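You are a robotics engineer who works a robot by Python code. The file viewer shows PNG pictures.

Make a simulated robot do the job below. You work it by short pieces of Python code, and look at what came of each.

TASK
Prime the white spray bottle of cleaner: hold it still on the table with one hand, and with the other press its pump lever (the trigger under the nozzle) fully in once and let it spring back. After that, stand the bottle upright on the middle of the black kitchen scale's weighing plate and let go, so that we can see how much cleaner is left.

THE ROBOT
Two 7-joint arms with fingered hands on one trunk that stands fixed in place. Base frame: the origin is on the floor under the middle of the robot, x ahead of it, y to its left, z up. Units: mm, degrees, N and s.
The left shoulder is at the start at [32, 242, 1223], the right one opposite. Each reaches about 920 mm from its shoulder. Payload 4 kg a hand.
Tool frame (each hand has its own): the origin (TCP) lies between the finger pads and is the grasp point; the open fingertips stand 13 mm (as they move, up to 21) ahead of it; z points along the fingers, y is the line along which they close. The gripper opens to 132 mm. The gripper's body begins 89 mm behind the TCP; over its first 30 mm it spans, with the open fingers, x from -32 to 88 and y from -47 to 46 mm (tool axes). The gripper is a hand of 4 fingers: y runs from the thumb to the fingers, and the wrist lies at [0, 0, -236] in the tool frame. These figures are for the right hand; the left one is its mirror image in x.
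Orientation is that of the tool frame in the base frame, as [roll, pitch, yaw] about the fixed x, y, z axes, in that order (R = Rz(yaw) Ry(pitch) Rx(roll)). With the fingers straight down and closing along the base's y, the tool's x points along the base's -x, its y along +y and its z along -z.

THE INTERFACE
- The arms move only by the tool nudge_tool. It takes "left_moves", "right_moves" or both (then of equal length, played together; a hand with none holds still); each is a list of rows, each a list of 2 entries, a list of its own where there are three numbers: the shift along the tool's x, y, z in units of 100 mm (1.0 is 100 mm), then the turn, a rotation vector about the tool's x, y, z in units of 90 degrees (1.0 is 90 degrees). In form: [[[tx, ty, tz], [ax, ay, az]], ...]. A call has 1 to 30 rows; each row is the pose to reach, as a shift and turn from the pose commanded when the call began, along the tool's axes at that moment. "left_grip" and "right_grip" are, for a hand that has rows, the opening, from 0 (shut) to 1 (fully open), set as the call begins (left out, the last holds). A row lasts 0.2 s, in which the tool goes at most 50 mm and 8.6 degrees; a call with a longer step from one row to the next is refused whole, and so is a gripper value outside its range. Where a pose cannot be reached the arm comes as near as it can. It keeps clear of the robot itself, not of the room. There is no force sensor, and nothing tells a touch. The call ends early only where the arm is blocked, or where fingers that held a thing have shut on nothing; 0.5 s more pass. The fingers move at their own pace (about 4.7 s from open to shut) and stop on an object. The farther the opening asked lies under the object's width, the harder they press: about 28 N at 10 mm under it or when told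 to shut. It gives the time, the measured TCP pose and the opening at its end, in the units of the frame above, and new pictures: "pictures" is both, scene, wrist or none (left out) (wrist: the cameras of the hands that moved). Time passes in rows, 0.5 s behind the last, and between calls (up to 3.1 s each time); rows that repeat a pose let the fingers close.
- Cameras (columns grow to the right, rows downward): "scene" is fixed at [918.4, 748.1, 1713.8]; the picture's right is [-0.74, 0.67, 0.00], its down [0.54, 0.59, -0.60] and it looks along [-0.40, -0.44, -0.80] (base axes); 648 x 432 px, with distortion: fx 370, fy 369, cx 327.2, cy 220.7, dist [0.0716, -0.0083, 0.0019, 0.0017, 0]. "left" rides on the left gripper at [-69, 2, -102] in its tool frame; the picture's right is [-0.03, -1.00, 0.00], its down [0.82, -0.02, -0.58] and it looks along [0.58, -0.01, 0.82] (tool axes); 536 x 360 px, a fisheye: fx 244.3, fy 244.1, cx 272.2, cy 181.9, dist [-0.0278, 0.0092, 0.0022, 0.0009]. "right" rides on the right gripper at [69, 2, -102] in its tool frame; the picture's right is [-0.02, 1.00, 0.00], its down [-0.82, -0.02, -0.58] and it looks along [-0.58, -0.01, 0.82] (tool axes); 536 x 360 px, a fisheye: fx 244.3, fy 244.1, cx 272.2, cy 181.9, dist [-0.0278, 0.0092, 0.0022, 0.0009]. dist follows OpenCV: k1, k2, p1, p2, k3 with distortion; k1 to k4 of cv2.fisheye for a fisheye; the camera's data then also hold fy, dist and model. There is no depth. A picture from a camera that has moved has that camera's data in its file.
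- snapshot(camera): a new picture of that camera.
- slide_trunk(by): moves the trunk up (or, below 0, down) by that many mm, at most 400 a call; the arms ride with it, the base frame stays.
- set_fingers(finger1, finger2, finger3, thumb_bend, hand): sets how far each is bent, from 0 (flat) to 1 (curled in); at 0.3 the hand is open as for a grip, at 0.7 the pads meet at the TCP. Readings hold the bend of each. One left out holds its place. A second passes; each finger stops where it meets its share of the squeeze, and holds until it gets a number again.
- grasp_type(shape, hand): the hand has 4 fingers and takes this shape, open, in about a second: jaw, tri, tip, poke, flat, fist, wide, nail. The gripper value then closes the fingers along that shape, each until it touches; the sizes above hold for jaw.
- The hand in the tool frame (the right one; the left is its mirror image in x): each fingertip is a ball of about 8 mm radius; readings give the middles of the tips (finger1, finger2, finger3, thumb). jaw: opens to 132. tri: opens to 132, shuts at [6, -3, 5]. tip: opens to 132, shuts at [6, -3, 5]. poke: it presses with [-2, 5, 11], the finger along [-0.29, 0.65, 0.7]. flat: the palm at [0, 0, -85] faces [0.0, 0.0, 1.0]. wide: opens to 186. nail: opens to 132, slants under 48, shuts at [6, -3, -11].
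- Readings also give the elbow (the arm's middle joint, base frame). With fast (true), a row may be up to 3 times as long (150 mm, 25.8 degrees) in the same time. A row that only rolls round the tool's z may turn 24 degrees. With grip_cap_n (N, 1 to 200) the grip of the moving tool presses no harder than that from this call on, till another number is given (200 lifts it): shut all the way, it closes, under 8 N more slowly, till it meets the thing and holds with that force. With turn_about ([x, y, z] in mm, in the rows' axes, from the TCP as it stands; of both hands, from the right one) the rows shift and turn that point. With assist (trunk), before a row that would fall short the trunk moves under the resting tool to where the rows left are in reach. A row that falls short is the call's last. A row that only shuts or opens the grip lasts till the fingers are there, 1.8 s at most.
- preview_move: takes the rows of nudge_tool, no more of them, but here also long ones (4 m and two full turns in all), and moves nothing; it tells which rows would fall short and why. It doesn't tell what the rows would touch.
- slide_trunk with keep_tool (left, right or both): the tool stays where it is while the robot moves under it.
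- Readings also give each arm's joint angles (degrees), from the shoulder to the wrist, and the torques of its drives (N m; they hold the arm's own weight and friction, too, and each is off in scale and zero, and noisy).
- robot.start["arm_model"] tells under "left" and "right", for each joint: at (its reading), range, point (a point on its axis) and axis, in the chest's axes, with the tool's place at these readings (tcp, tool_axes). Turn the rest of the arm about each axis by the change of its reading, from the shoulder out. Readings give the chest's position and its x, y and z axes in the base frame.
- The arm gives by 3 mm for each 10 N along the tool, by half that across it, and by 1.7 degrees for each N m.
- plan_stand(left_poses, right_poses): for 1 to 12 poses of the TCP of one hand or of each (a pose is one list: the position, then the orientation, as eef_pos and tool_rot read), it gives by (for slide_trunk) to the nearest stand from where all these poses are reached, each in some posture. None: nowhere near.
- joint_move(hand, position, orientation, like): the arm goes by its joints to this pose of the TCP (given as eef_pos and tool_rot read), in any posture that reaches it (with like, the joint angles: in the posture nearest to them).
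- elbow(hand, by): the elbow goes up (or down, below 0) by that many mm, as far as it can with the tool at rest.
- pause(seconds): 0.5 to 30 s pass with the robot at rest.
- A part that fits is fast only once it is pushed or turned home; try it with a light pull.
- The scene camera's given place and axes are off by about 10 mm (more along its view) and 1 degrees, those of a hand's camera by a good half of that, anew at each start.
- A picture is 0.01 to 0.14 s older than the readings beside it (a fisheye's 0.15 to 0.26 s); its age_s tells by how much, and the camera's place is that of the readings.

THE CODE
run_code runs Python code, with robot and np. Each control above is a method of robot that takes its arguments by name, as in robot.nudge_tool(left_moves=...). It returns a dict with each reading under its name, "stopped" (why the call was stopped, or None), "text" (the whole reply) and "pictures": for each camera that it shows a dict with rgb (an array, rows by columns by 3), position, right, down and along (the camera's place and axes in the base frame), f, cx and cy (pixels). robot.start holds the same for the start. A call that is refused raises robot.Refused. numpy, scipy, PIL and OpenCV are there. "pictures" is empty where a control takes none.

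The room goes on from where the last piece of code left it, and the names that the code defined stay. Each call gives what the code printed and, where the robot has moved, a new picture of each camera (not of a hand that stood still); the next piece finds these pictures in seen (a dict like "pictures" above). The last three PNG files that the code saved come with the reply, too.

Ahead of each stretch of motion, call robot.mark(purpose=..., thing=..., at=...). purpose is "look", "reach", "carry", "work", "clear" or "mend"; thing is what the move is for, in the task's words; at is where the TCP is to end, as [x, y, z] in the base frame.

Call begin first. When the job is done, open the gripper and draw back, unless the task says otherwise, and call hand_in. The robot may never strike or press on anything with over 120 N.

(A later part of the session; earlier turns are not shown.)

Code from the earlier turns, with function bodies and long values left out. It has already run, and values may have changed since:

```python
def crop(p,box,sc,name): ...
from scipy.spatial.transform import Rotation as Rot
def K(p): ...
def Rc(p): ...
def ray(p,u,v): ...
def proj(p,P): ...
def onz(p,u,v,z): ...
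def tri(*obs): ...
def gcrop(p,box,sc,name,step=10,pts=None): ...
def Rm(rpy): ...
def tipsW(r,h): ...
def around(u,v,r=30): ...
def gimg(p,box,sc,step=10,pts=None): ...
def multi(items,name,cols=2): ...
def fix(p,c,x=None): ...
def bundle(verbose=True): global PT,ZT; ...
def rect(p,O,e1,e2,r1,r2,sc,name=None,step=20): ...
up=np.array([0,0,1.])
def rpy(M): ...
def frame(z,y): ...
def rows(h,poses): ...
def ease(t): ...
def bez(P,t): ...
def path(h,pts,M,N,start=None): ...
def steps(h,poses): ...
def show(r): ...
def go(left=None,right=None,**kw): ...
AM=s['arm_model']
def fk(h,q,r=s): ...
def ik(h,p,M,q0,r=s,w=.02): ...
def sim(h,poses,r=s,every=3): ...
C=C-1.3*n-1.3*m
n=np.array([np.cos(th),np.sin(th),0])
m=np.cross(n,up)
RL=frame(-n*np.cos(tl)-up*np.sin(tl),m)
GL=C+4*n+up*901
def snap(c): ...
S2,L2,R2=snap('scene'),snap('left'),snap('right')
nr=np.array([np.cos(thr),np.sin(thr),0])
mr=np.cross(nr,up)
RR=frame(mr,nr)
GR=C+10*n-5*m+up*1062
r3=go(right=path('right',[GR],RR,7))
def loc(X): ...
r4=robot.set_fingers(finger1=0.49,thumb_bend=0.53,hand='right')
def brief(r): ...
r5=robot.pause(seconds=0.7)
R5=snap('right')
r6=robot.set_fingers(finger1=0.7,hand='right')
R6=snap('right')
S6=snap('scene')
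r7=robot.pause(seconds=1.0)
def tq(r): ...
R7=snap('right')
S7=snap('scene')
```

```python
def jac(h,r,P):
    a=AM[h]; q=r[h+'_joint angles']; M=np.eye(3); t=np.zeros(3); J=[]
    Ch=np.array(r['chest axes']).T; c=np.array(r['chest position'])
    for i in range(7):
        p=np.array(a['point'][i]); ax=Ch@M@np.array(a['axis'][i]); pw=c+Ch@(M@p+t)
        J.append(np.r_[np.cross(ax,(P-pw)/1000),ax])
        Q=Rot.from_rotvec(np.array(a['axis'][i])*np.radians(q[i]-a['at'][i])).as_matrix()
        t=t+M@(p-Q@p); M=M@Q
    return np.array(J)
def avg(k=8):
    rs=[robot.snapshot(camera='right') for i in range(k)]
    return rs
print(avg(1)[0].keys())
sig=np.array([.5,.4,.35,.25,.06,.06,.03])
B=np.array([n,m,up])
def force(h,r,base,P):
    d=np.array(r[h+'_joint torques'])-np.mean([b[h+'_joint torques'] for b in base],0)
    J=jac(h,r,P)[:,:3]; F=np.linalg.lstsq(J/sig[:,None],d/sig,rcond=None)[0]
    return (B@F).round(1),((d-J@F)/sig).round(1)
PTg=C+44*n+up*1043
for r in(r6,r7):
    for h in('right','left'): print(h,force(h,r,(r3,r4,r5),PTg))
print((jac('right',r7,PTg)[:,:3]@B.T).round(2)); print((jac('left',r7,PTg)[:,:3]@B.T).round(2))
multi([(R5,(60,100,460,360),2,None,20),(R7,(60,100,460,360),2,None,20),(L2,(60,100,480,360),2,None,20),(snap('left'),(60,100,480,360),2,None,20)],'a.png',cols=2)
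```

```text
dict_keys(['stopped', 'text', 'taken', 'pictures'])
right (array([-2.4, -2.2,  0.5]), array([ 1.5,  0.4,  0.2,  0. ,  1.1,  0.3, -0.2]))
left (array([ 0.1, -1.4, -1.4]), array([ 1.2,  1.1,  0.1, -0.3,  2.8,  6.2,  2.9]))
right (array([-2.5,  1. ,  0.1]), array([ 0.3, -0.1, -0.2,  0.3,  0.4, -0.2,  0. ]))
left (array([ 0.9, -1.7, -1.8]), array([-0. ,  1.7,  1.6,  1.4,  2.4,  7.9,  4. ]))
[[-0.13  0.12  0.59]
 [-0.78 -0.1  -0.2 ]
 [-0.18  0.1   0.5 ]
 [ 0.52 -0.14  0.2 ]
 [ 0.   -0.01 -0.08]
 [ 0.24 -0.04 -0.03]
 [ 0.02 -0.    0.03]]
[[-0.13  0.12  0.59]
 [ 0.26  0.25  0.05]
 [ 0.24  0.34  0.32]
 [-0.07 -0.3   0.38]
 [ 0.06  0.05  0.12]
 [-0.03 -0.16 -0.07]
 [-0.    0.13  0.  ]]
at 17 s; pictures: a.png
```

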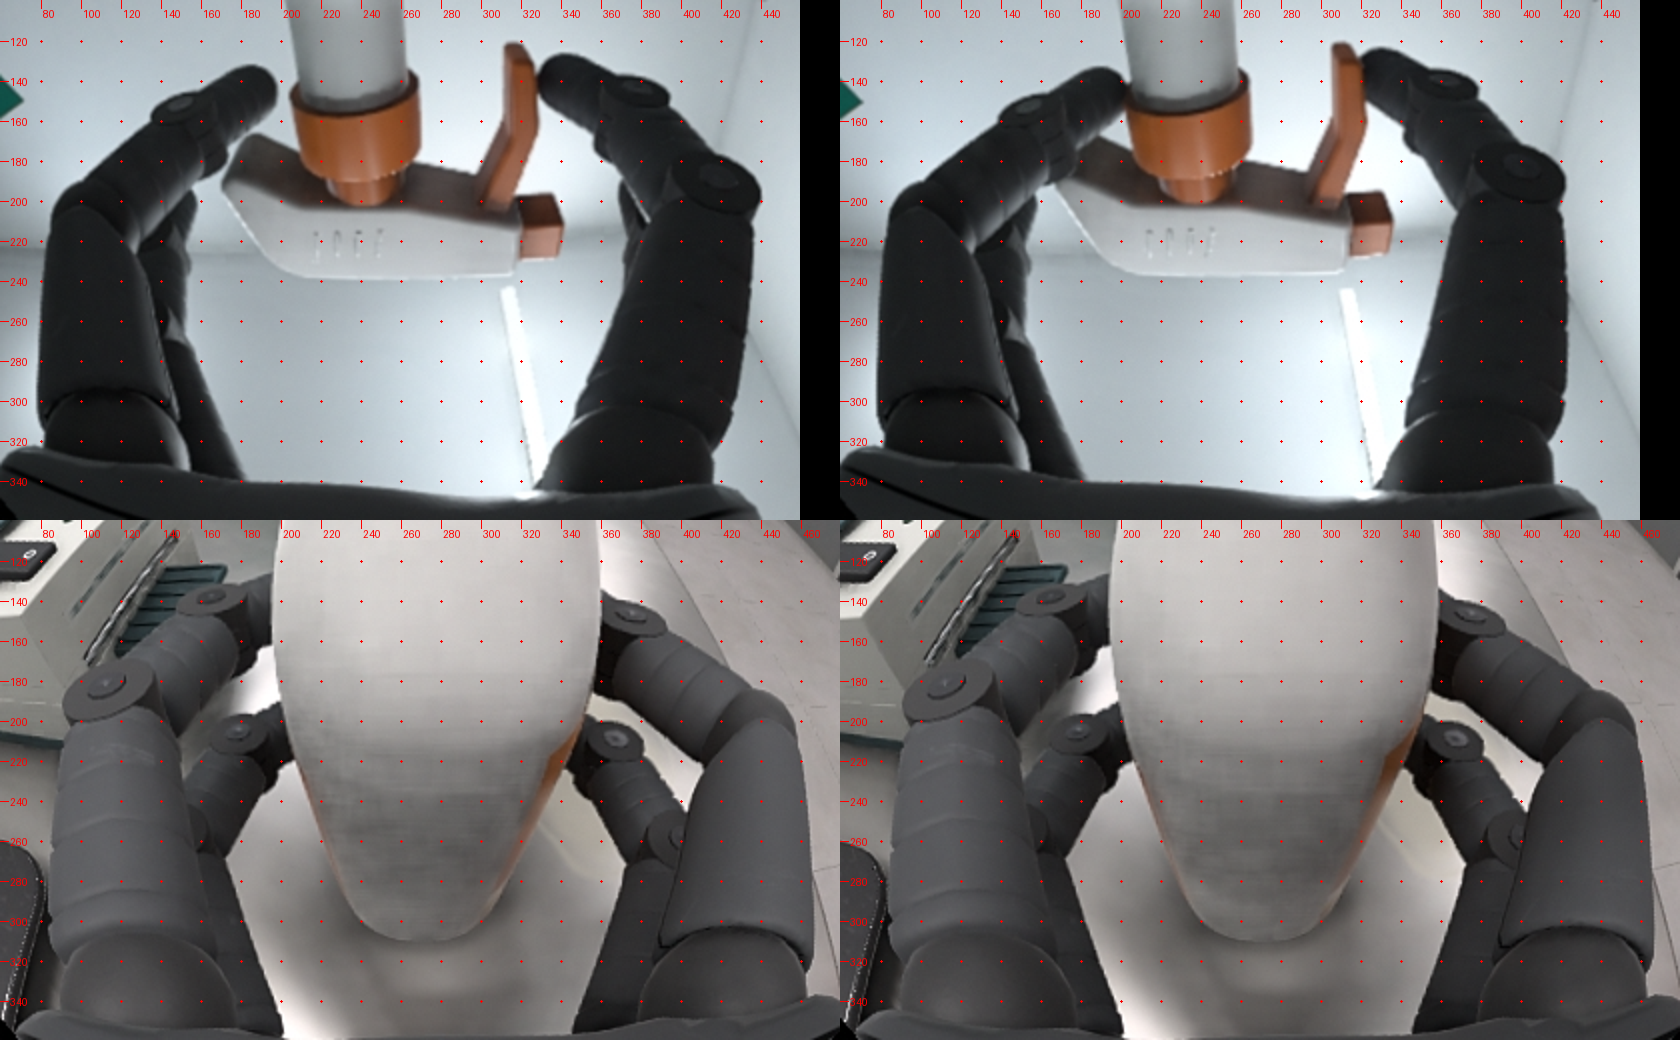

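```python
r8=robot.set_fingers(finger1=0.8,thumb_bend=0.6,hand='right'); brief(r8); tq(r8); print(force('right',r8,(r3,r4,r5),PTg))
R8=snap('right');S8=snap('scene')
multi([(R7,(70,100,450,260),3),(R8,(70,100,450,260),3)],'a.png',cols=1)
gcrop(S8,(235,155,345,270),8,'b.png')
```

```text
time 17.7
stopped None
left_eef_pos [650.5, 267.0, 902.7]
left_finger_gap 50.6
right_eef_pos [642.0, 264.6, 1061.6]
right_bend [0.51, 0.3, 0.3, 0.59]
right_fingertips [[18.2, 37.4, 9.1], [-18.5, 73.4, 5.1], [-17.9, -73.9, 5.3], [18.1, -29.2, 7.3]]
[[  47.3    2.9 1043.4]
 [  83.2   -1.6 1080.1]
 [ -64.1    0.9 1079.5]
 [ -19.4    2.2 1043.5]]
17.7 Rrot [-0.  -0.  -0.1] [22.19, -5.38, 9.85, 4.32, -0.64, 0.17, 0.16]
     Lrot [0.01 0.41 0.33] [17.74, 9.59, 3.87, 7.87, 0.71, -0.28, -0.09]
(array([1.8, 2.2, 2. ]), array([ 1.4, -0.8, -0.4,  1.7,  2. , -1.1, -0.6]))
at 18 s; pictures: scene, right, a.png, b.png
```

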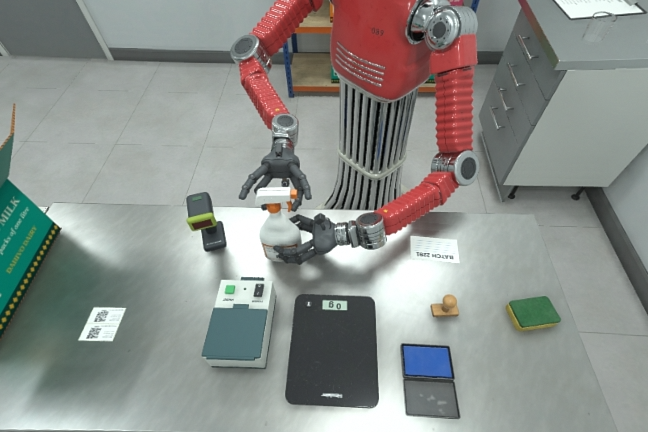

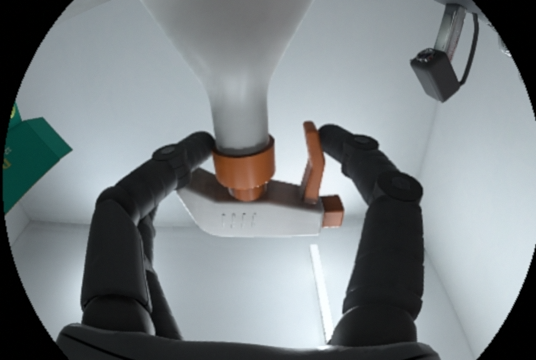

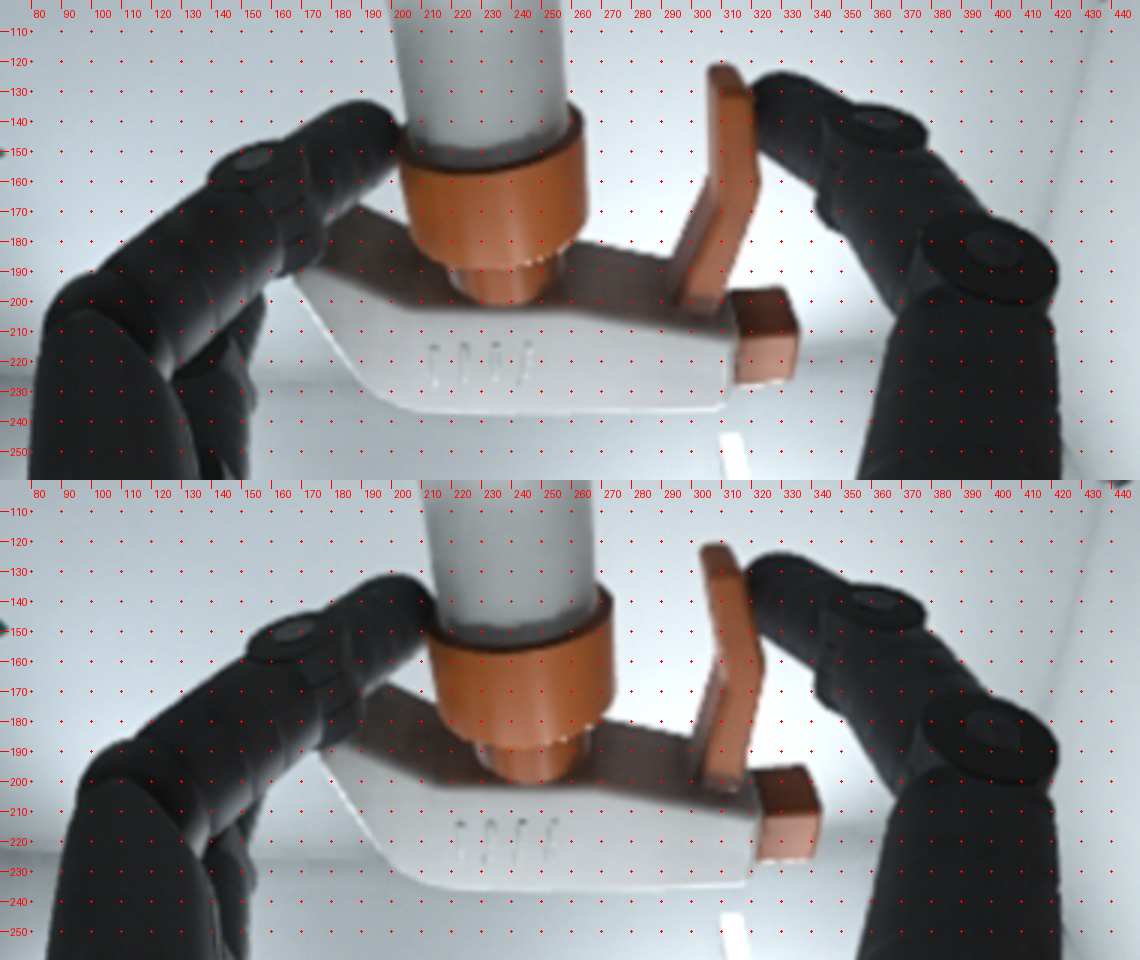

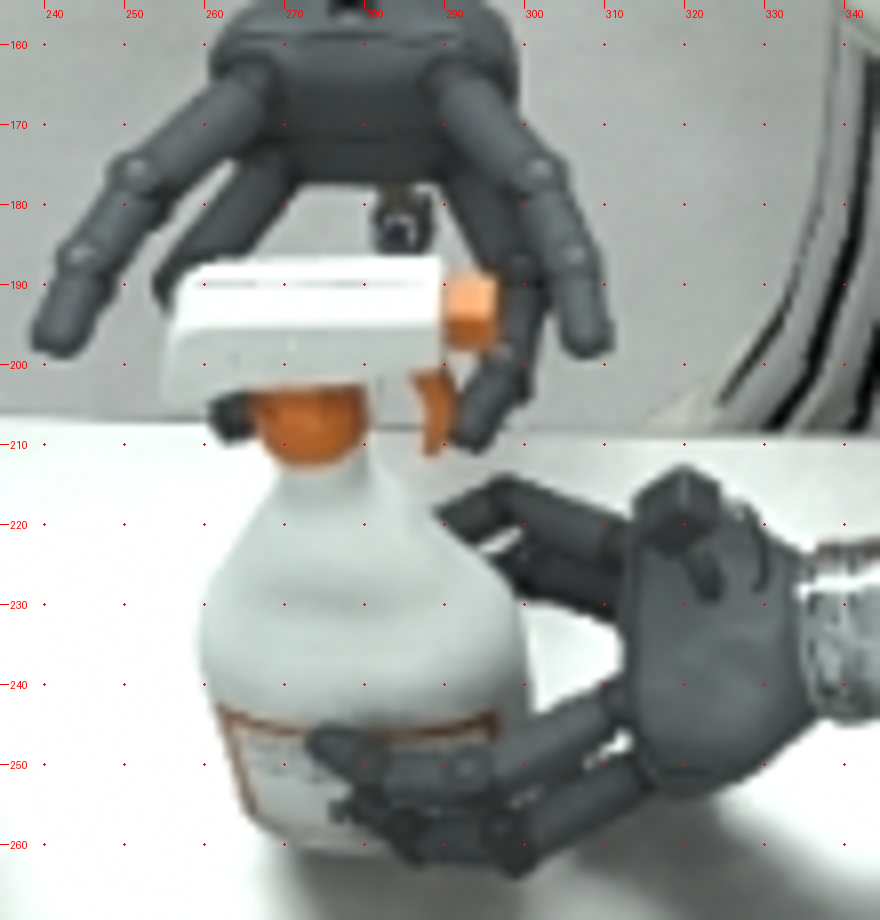

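```python
GR2=GR-6*nr-2.5*mr; GL2=GL-1.5*up
robot.mark(purpose='work',thing='pump lever (trigger) of the spray bottle',at=GR2.round().tolist())
r9=go(right=path('right',[GR2],RR,3),left=path('left',[GL2],RL,3)); brief(r9); tq(r9); print(force('right',r9,(r3,r4,r5),PTg))
R9=snap('right');S9=snap('scene')
multi([(R8,(70,100,450,260),3),(R9,(70,100,450,260),3)],'a.png',cols=1)
gcrop(S9,(235,155,345,270),8,'b.png')
rect(R9,C,n,up,(-90,110),(990,1130),5,'c.png',10)
```

```text
left err [1.3 0.6 2. ] [0.3 0.2 0.5]
right err [-1.1  0.3  0.7] [-0.1  0.1 -0.1]
time: 19.3
left_eef_pos: [651.3, 265.3, 901.5]
left_tool_rot: [179.6, 77.6, 136.1]
left_finger_gap: 50.6
left_shape: jaw
left_bend: [0.55, 0.55, 0.55, 0.54]
left_fingertips: [[-17.8, 31.9, 4.6], [17.0, 32.4, 5.1], [17.2, -32.8, 5.4], [-18.7, -31.7, 5.4]]
left_joint angles: [21.4, 34.0, -12.1, 81.4, -78.4, 42.0, -158.4]
left_joint torques: [14.88, 10.54, 2.84, 5.64, 0.2, 0.19, 0.04]
left_elbow: [156.3, 437.6, 954.0]
right_eef_pos: [643.8, 259.6, 1062.7]
right_tool_rot: [171.2, 89.9, -141.9]
right_finger_gap: 50.7
right_shape: fingers
right_bend: [0.51, 0.3, 0.3, 0.59]
right_fingertips: [[18.2, 37.4, 9.1], [-18.5, 73.4, 5.1], [-17.9, -73.9, 5.3], [17.3, -27.7, 6.1]]
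right_joint angles: [71.4, 0.9, -87.3, 74.5, -27.9, -27.1, 7.5]
right_joint torques: [25.05, -3.05, 12.66, 3.93, -1.09, -0.49, 0.13]
right_elbow: [362.2, -218.2, 1095.6]
left joints allow a turn about the tool's z of: [10.0, -360.0]
right joints allow a turn about the tool's z of: [150.0, -250.0]
trunk travel left (down, up): [-449.0, 306.0]
chest position: [14.5, -0.1, 1222.0]
chest axes: [[0.9988, 0.0, -0.0488], [0.0, 1.0, -0.0002], [0.0488, 0.0002, 0.9988]]
time 19.3
stopped None
left_eef_pos [651.3, 265.3, 901.5]
left_finger_gap 50.6
right_eef_pos [643.8, 259.6, 1062.7]
right_bend [0.51, 0.3, 0.3, 0.59]
right_fingertips [[18.2, 37.4, 9.1], [-18.5, 73.4, 5.1], [-17.9, -73.9, 5.3], [17.3, -27.7, 6.1]]
[[  42.5    0.5 1044.5]
 [  78.4   -4.  1081.2]
 [ -68.9   -1.4 1080.6]
 [ -22.6   -1.4 1045.4]]
19.3 Rrot [-0.06  0.08 -0.1 ] [25.05, -3.05, 12.66, 3.93, -1.09, -0.49, 0.13]
     Lrot [0.34 0.23 0.49] [14.88, 10.54, 2.84, 5.64, 0.2, 0.19, 0.04]
(array([-1.4, -1.4,  6.1]), array([ 2.5, -0.1,  1.2,  1.5, -1. ,  0.4, -5.2]))
at 19 s; pictures: scene, right, a.png, b.png, c.png
```

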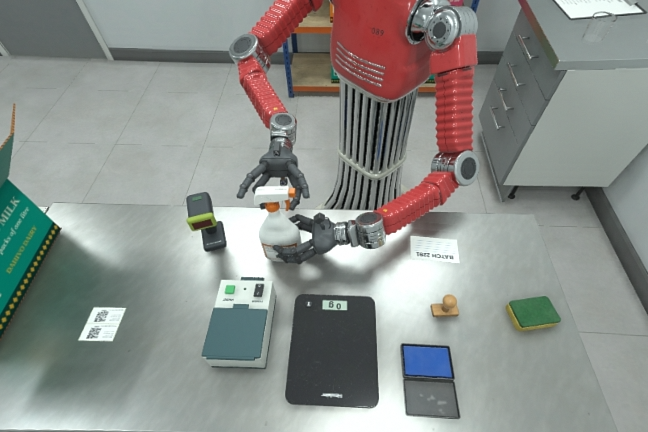

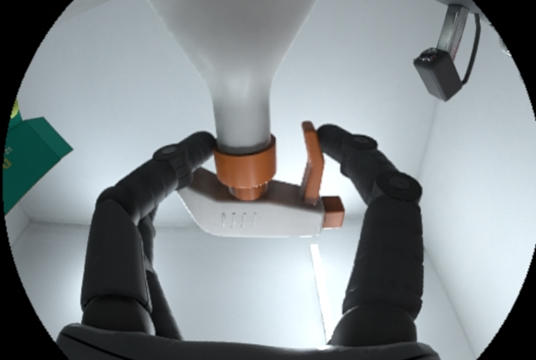

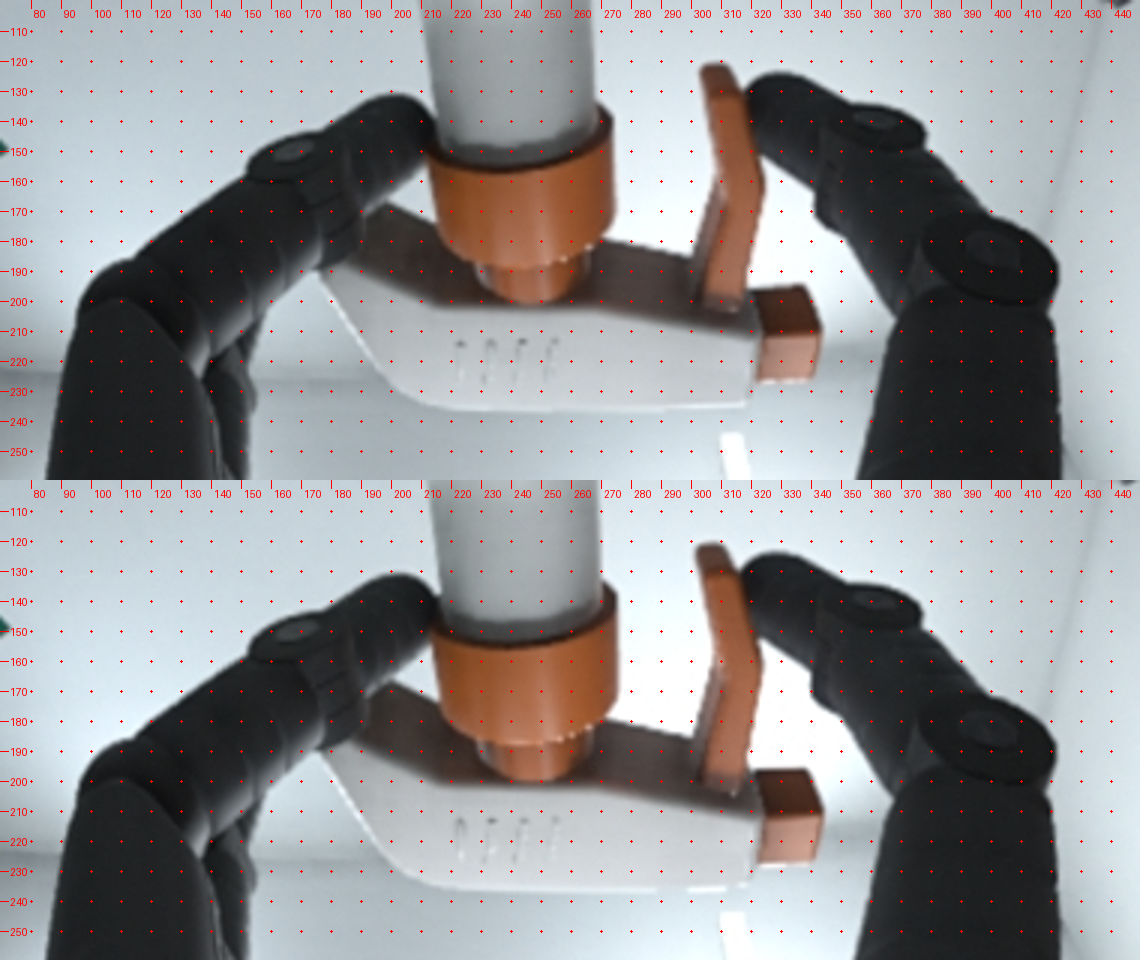

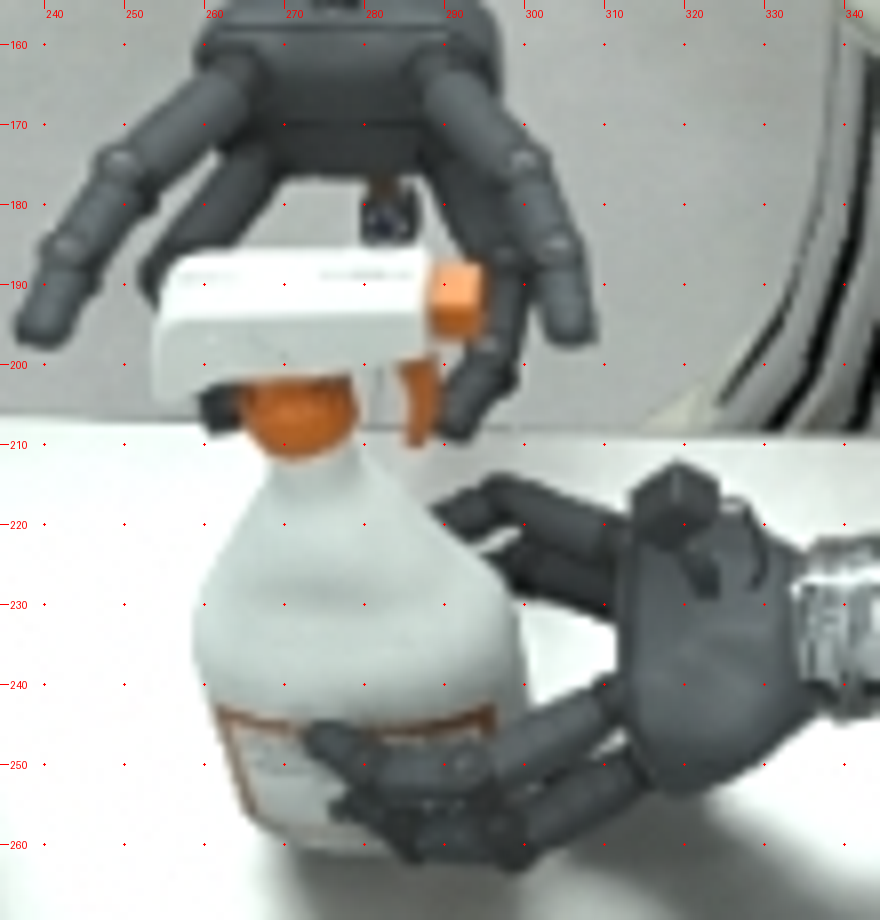

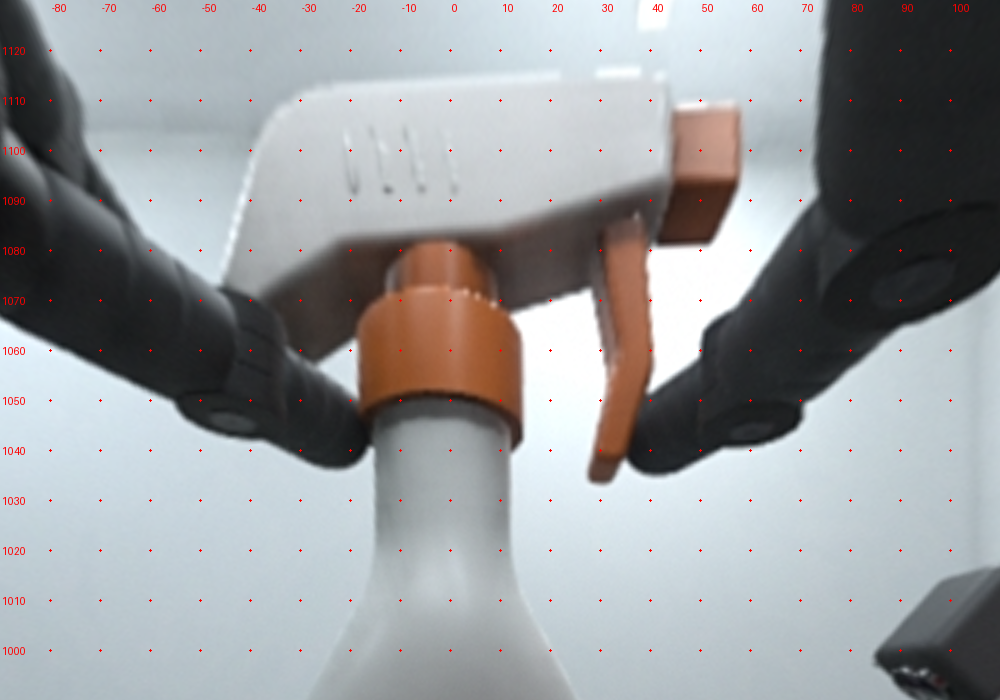

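```python
r10=robot.set_fingers(finger1=0.8,thumb_bend=0.655,hand='right'); brief(r10); tq(r10)
R10=snap('right')
adv=r10['right_fingertips'][3][1]-r9['right_fingertips'][3][1]; print('thumb advance',adv)
if adv>3:
    GR3=GR2-(adv-1.5)*nr-1.0*up
    robot.mark(purpose='work',thing='pump lever (trigger) of the spray bottle',at=GR3.round().tolist())
    r11=go(right=path('right',[GR3],RR,2)); brief(r11); tq(r11); print(force('right',r11,(r3,r4,r5),PTg))
R11=snap('right');S11=snap('scene')
multi([(R10,(70,100,450,260),3),(R11,(70,100,450,260),3)],'a.png',cols=1)
gcrop(S11,(235,155,345,270),8,'b.png')
rect(R11,C,n,up,(-90,110),(990,1130),5,'c.png',10)
```

```text
time 20.2
stopped None
left_eef_pos [651.3, 264.2, 900.6]
left_finger_gap 50.6
right_eef_pos [644.8, 259.1, 1061.8]
right_bend [0.5, 0.3, 0.3, 0.63]
right_fingertips [[18.0, 39.2, 10.5], [-18.5, 73.4, 5.1], [-17.9, -73.9, 5.3], [18.7, -23.0, 7.5]]
[[  43.1    2.4 1043.5]
 [  77.5   -3.3 1079.8]
 [ -69.8   -1.3 1080.1]
 [ -19.1    0.1 1043.2]]
20.2 Rrot [-0.38 -0.13 -0.3 ] [26.32, -7.0, 13.56, 6.14, -1.27, 0.11, 0.36]
     Lrot [0.18 0.25 0.4 ] [15.02, 8.36, 2.89, 6.02, 0.32, 0.07, -0.01]
thumb advance 4.699999999999999
right err [-0.   0.3  0.7] [-0.3 -0.2  0.1]
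time: 20.9
left_eef_pos: [651.4, 264.1, 900.7]
left_tool_rot: [-179.8, 77.7, 136.6]
left_finger_gap: 50.6
left_shape: jaw
left_bend: [0.55, 0.55, 0.55, 0.54]
left_fingertips: [[-17.8, 31.9, 4.6], [17.0, 32.4, 5.1], [17.2, -32.8, 5.4], [-18.7, -31.7, 5.4]]
left_joint angles: [21.3, 34.0, -11.9, 81.3, -78.2, 42.0, -158.6]
left_joint torques: [16.13, 8.73, 2.52, 5.9, 0.29, 0.3, 0.0]
left_elbow: [154.1, 432.3, 953.4]
right_eef_pos: [647.2, 257.4, 1061.7]
right_tool_rot: [-103.4, 89.6, -56.3]
right_finger_gap: 46.2
right_shape: fingers
right_bend: [0.5, 0.3, 0.3, 0.64]
right_fingertips: [[18.0, 39.2, 10.5], [-18.5, 73.4, 5.1], [-17.9, -73.9, 5.3], [19.2, -22.4, 7.0]]
right_joint angles: [71.3, 1.1, -87.2, 74.3, -28.3, -26.7, 7.5]
right_joint torques: [23.91, -4.29, 12.71, 4.52, -1.11, 0.0, 0.36]
right_elbow: [363.7, -219.8, 1096.0]
right joints allow a turn about the tool's z of: [150.0, -250.0]
trunk travel left (down, up): [-449.0, 306.0]
chest position: [14.4, -0.1, 1222.1]
chest axes: [[0.9988, 0.0, -0.0487], [0.0, 1.0, -0.0002], [0.0487, 0.0002, 0.9988]]
time 20.9
stopped None
left_eef_pos [651.4, 264.1, 900.7]
left_finger_gap 50.6
right_eef_pos [647.2, 257.4, 1061.7]
right_bend [0.5, 0.3, 0.3, 0.64]
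right_fingertips [[18.0, 39.2, 10.5], [-18.5, 73.4, 5.1], [-17.9, -73.9, 5.3], [19.2, -22.4, 7.0]]
[[  40.2    2.6 1043.4]
 [  74.6   -3.4 1079.7]
 [ -72.7   -0.4 1080.1]
 [ -21.4    0.2 1042.6]]
20.9 Rrot [-0.33 -0.22  0.1 ] [23.91, -4.29, 12.71, 4.52, -1.11, 0.0, 0.36]
     Lrot [0.18 0.25 0.4 ] [16.13, 8.73, 2.52, 5.9, 0.29, 0.3, 0.0]
(array([ 0.5, -2.2,  6.9]), array([-0.1,  0.6,  1.2, -1.1, -0.9,  1.1, -0.6]))
at 21 s; pictures: scene, right, a.png, b.png, c.png
```

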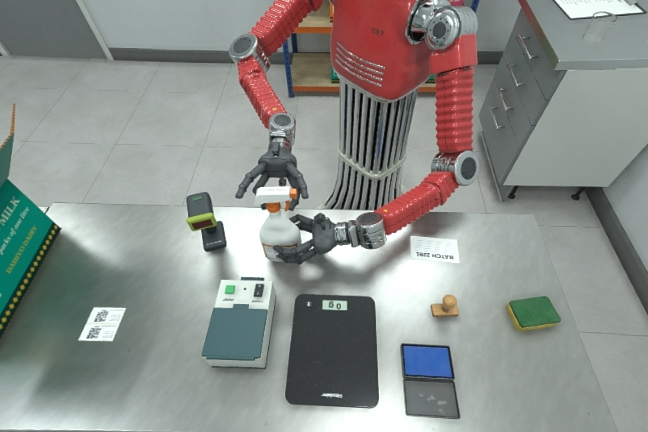

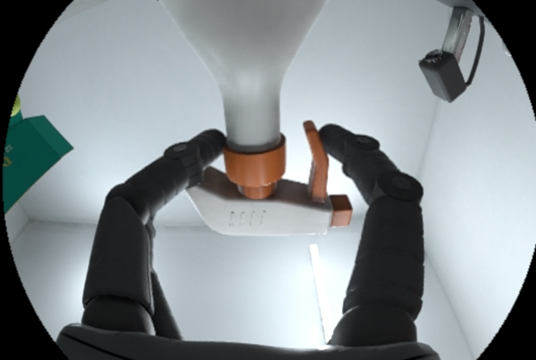

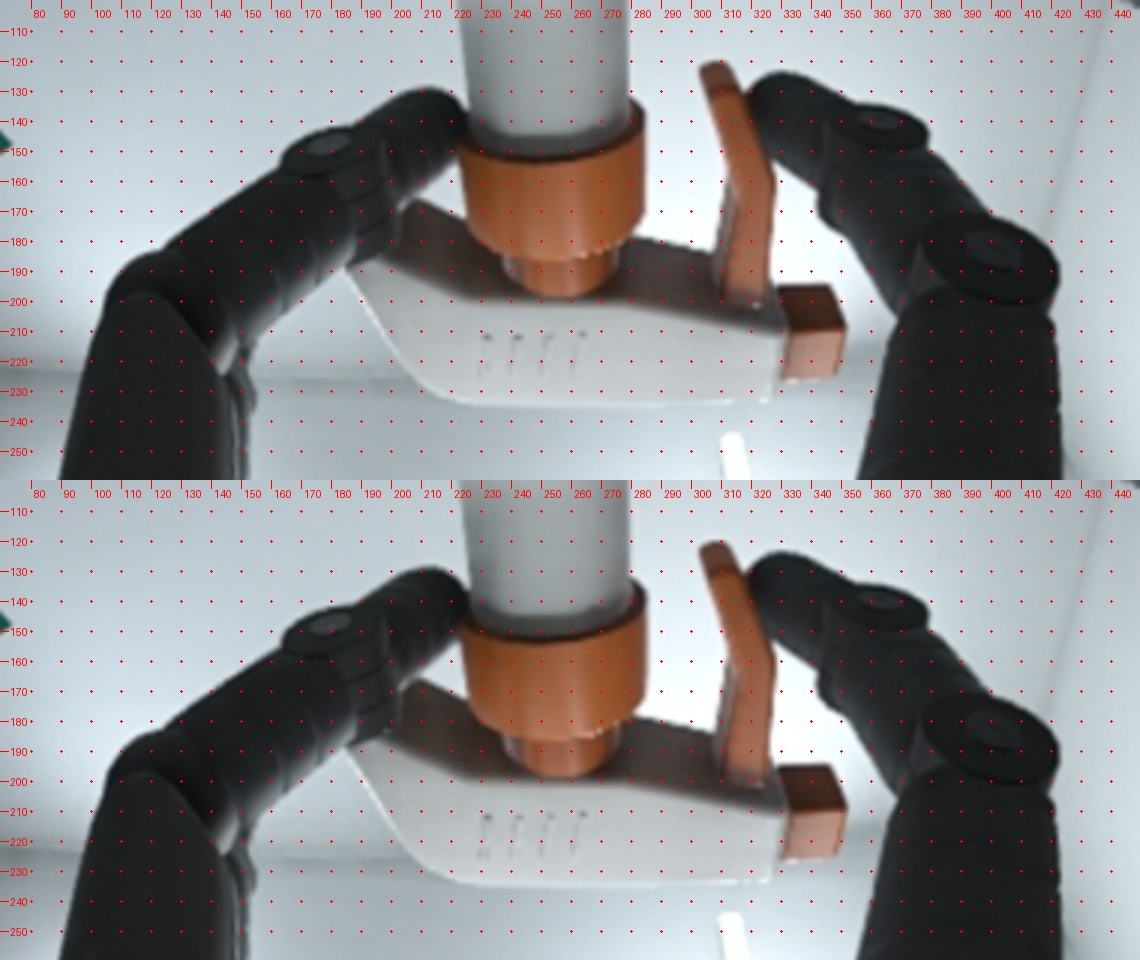

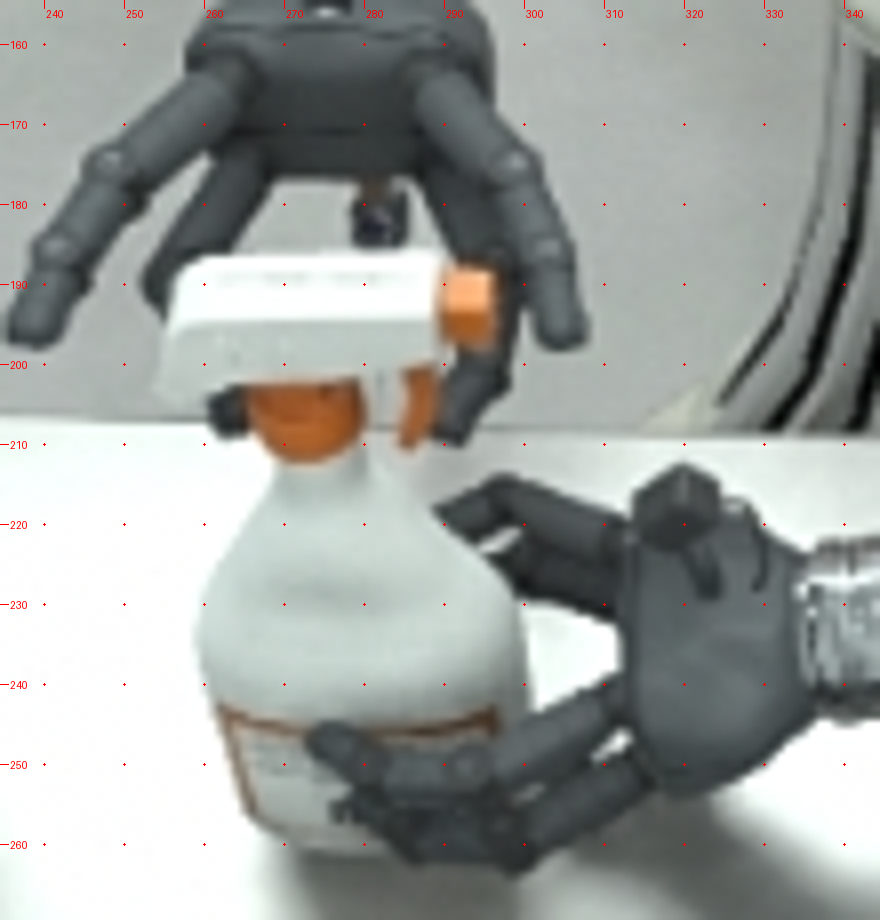

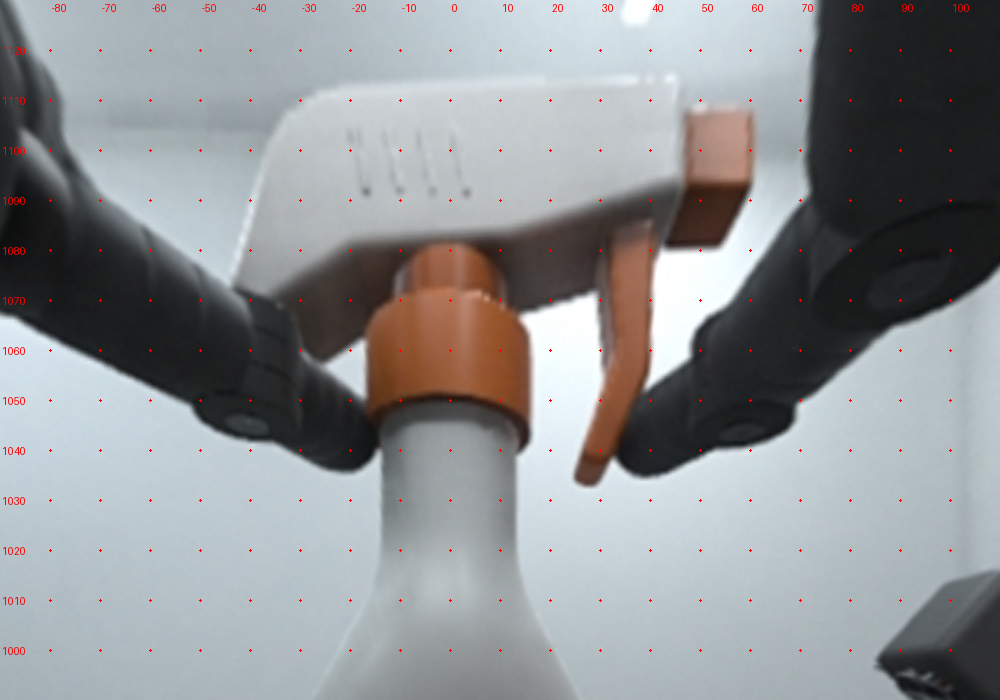

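```python
r12=robot.set_fingers(finger1=0.8,thumb_bend=0.70,hand='right'); brief(r12); tq(r12)
R12=snap('right')
adv=r12['right_fingertips'][3][1]-r11['right_fingertips'][3][1]; print('thumb advance',adv)
GR4=GR3-(adv+1)*nr-1.5*up
robot.mark(purpose='work',thing='pump lever (trigger) of the spray bottle',at=GR4.round().tolist())
r13=go(right=path('right',[GR4],RR,2)); brief(r13); tq(r13); print(force('right',r13,(r3,r4,r5),PTg))
R13=snap('right');S13=snap('scene')
multi([(R11,(70,100,450,260),3),(R13,(70,100,450,260),3)],'a.png',cols=1)
gcrop(S13,(235,155,345,270),8,'b.png')
rect(R13,C,n,up,(-90,110),(990,1130),5,'c.png',10)
```

```text
time 21.8
stopped None
left_eef_pos [651.1, 264.5, 900.7]
left_finger_gap 50.6
right_eef_pos [648.2, 256.2, 1061.3]
right_bend [0.49, 0.3, 0.3, 0.68]
right_fingertips [[17.7, 40.9, 8.6], [-18.5, 73.4, 5.1], [-17.9, -73.9, 5.3], [18.0, -17.6, 8.9]]
[[  40.3    1.  1043.4]
 [  72.9   -2.6 1079.4]
 [ -74.4   -1.6 1079.6]
 [ -18.2    1.6 1043.4]]
21.8 Rrot [-0.25 -0.17 -0.7 ] [23.65, -6.91, 11.4, 5.6, -0.9, 0.52, 0.34]
     Lrot [0.06 0.22 0.41] [15.37, 8.35, 2.26, 6.47, 0.24, 0.29, 0.0]
thumb advance 4.799999999999997
right err [-1.   1.7  2.3] [-0.2 -0.2 -0.3]
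time: 22.4
left_eef_pos: [651.4, 264.3, 900.6]
left_tool_rot: [-179.5, 77.8, 136.9]
left_finger_gap: 50.4
left_shape: jaw
left_bend: [0.55, 0.55, 0.55, 0.54]
left_fingertips: [[-18.1, 32.9, 5.6], [17.0, 32.4, 5.1], [17.2, -32.8, 5.4], [-18.7, -31.7, 5.4]]
left_joint angles: [21.2, 33.9, -11.9, 81.3, -78.2, 41.9, -158.6]
left_joint torques: [16.29, 8.85, 2.24, 6.2, 0.3, 0.7, -0.03]
left_elbow: [156.2, 434.4, 952.1]
right_eef_pos: [650.5, 254.9, 1061.8]
right_tool_rot: [-96.2, 89.7, -49.5]
right_finger_gap: 43.7
right_shape: fingers
right_bend: [0.49, 0.3, 0.3, 0.68]
right_fingertips: [[17.4, 42.5, 8.3], [-18.5, 73.4, 5.1], [-17.9, -73.9, 5.3], [18.3, -17.1, 7.2]]
right_joint angles: [71.1, 1.3, -86.9, 73.9, -28.8, -26.2, 7.7]
right_joint torques: [22.46, -3.72, 11.05, 3.59, -0.77, 0.17, 0.34]
right_elbow: [360.6, -218.6, 1094.8]
right joints allow a turn about the tool's z of: [160.0, -250.0]
trunk travel left (down, up): [-449.0, 306.0]
chest position: [14.2, -0.1, 1222.1]
chest axes: [[0.9988, 0.0, -0.0485], [0.0, 1.0, -0.0002], [0.0485, 0.0002, 0.9988]]
time 22.4
stopped None
left_eef_pos [651.4, 264.3, 900.6]
left_finger_gap 50.4
right_eef_pos [650.5, 254.9, 1061.8]
right_bend [0.49, 0.3, 0.3, 0.68]
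right_fingertips [[17.4, 42.5, 8.3], [-18.5, 73.4, 5.1], [-17.9, -73.9, 5.3], [18.3, -17.1, 7.2]]
[[  39.4    1.1 1044.2]
 [  70.4   -2.5 1079.9]
 [ -76.9   -0.5 1080.1]
 [ -20.2    0.7 1043.6]]
22.4 Rrot [-0.23 -0.2  -0.3 ] [22.46, -3.72, 11.05, 3.59, -0.77, 0.17, 0.34]
     Lrot [0.06 0.22 0.41] [16.29, 8.85, 2.24, 6.2, 0.3, 0.7, -0.03]
(array([ 0.7, -1.8,  4. ]), array([ 0.4,  1.1,  0.7, -2.7,  1. ,  1.7,  2.1]))
at 22 s; pictures: scene, right, a.png, b.png, c.png
```

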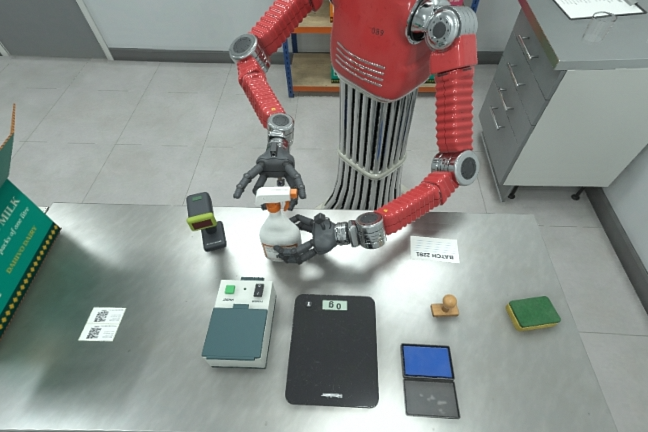

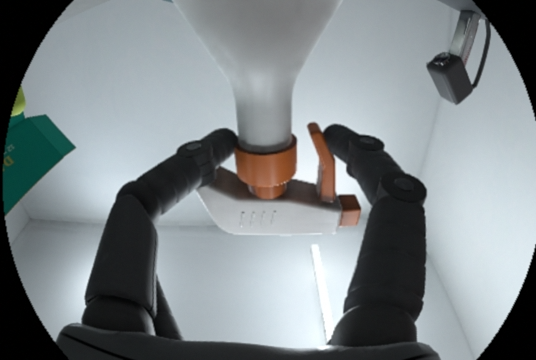

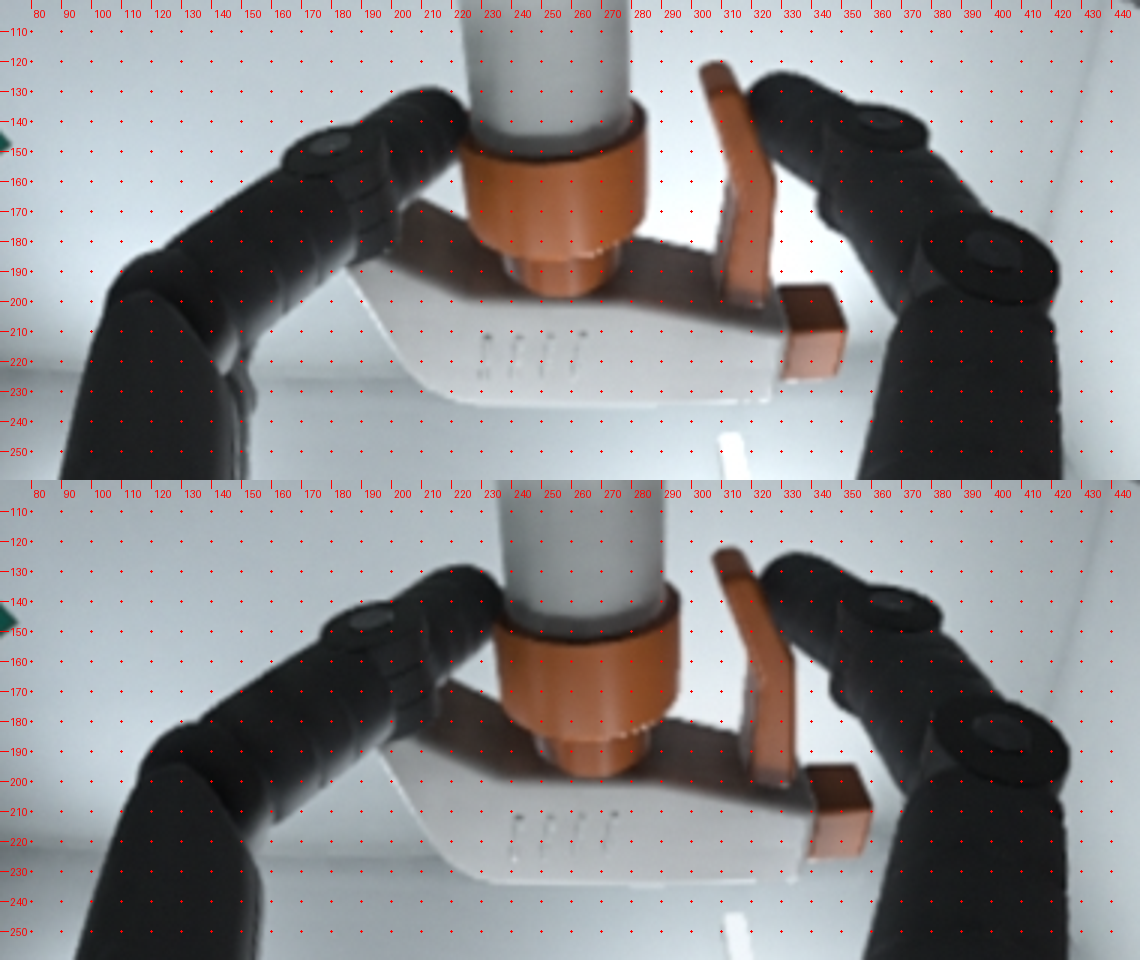

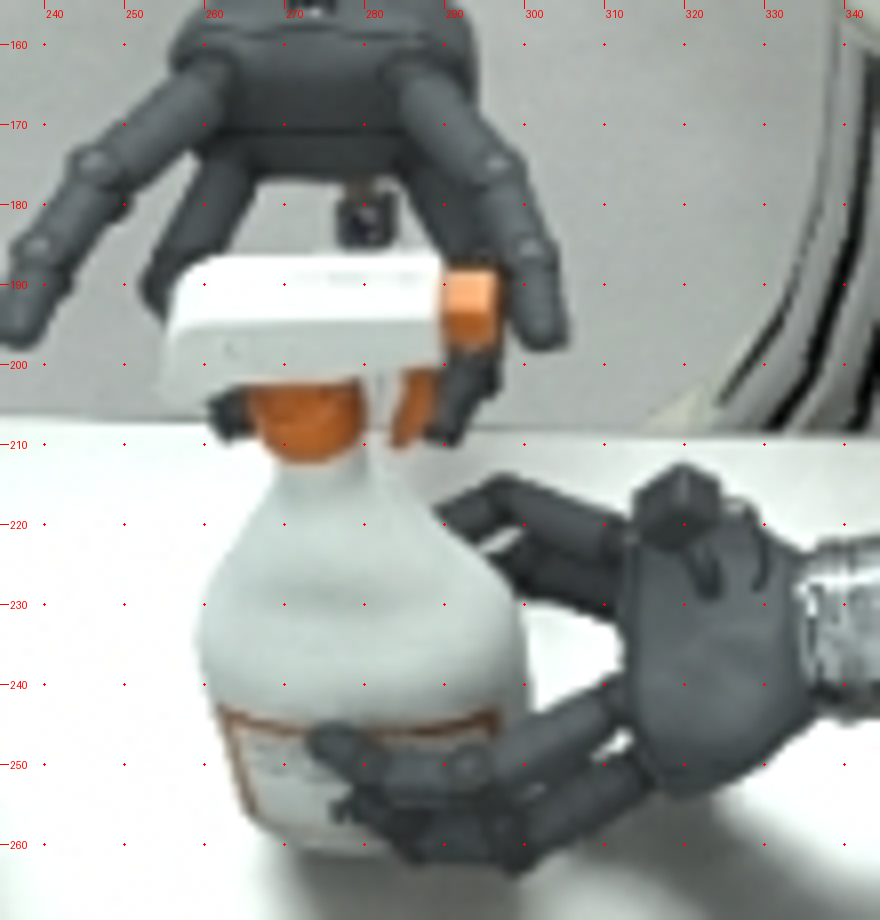

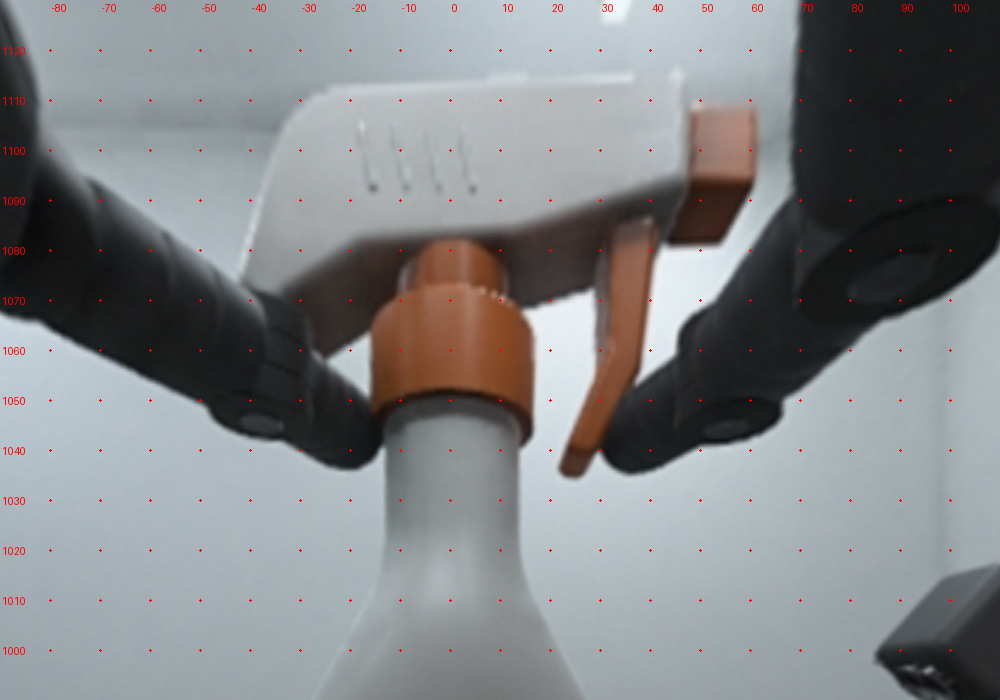

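```python
r14=robot.set_fingers(finger1=0.9,thumb_bend=0.76,hand='right'); brief(r14); tq(r14); print(force('right',r14,(r3,r4,r5),PTg))
R14=snap('right');S14=snap('scene')
multi([(R13,(70,100,450,260),3),(R14,(70,100,450,260),3)],'a.png',cols=1)
gcrop(S14,(235,155,345,270),8,'b.png')
rect(R14,C,n,up,(-90,110),(990,1130),5,'c.png',10)
```

```text
time 23.4
stopped None
left_eef_pos [651.0, 267.4, 899.8]
left_finger_gap 50.5
right_eef_pos [652.9, 252.4, 1060.4]
right_bend [0.46, 0.3, 0.3, 0.69]
right_fingertips [[17.8, 46.9, 8.9], [-18.5, 73.4, 5.1], [-17.9, -73.9, 5.3], [18.2, -10.1, 5.0]]
[[  40.4    1.4 1042.4]
 [  66.9   -2.9 1078.6]
 [ -80.3   -0.3 1078.6]
 [ -16.7   -1.6 1042.2]]
23.4 Rrot [-0.12 -0.16 -0.1 ] [21.23, -6.31, 9.96, 5.09, -0.67, 0.5, 0.29]
     Lrot [ 0.1   0.04 -0.1 ] [16.65, 8.87, 3.11, 5.44, 0.25, -0.26, 0.03]
(array([3.2, 1.2, 2.7]), array([-0.7, -0.4, -0.2,  0.8,  1.3, -0.8,  0.7]))
at 23 s; pictures: scene, right, a.png, b.png, c.png
```

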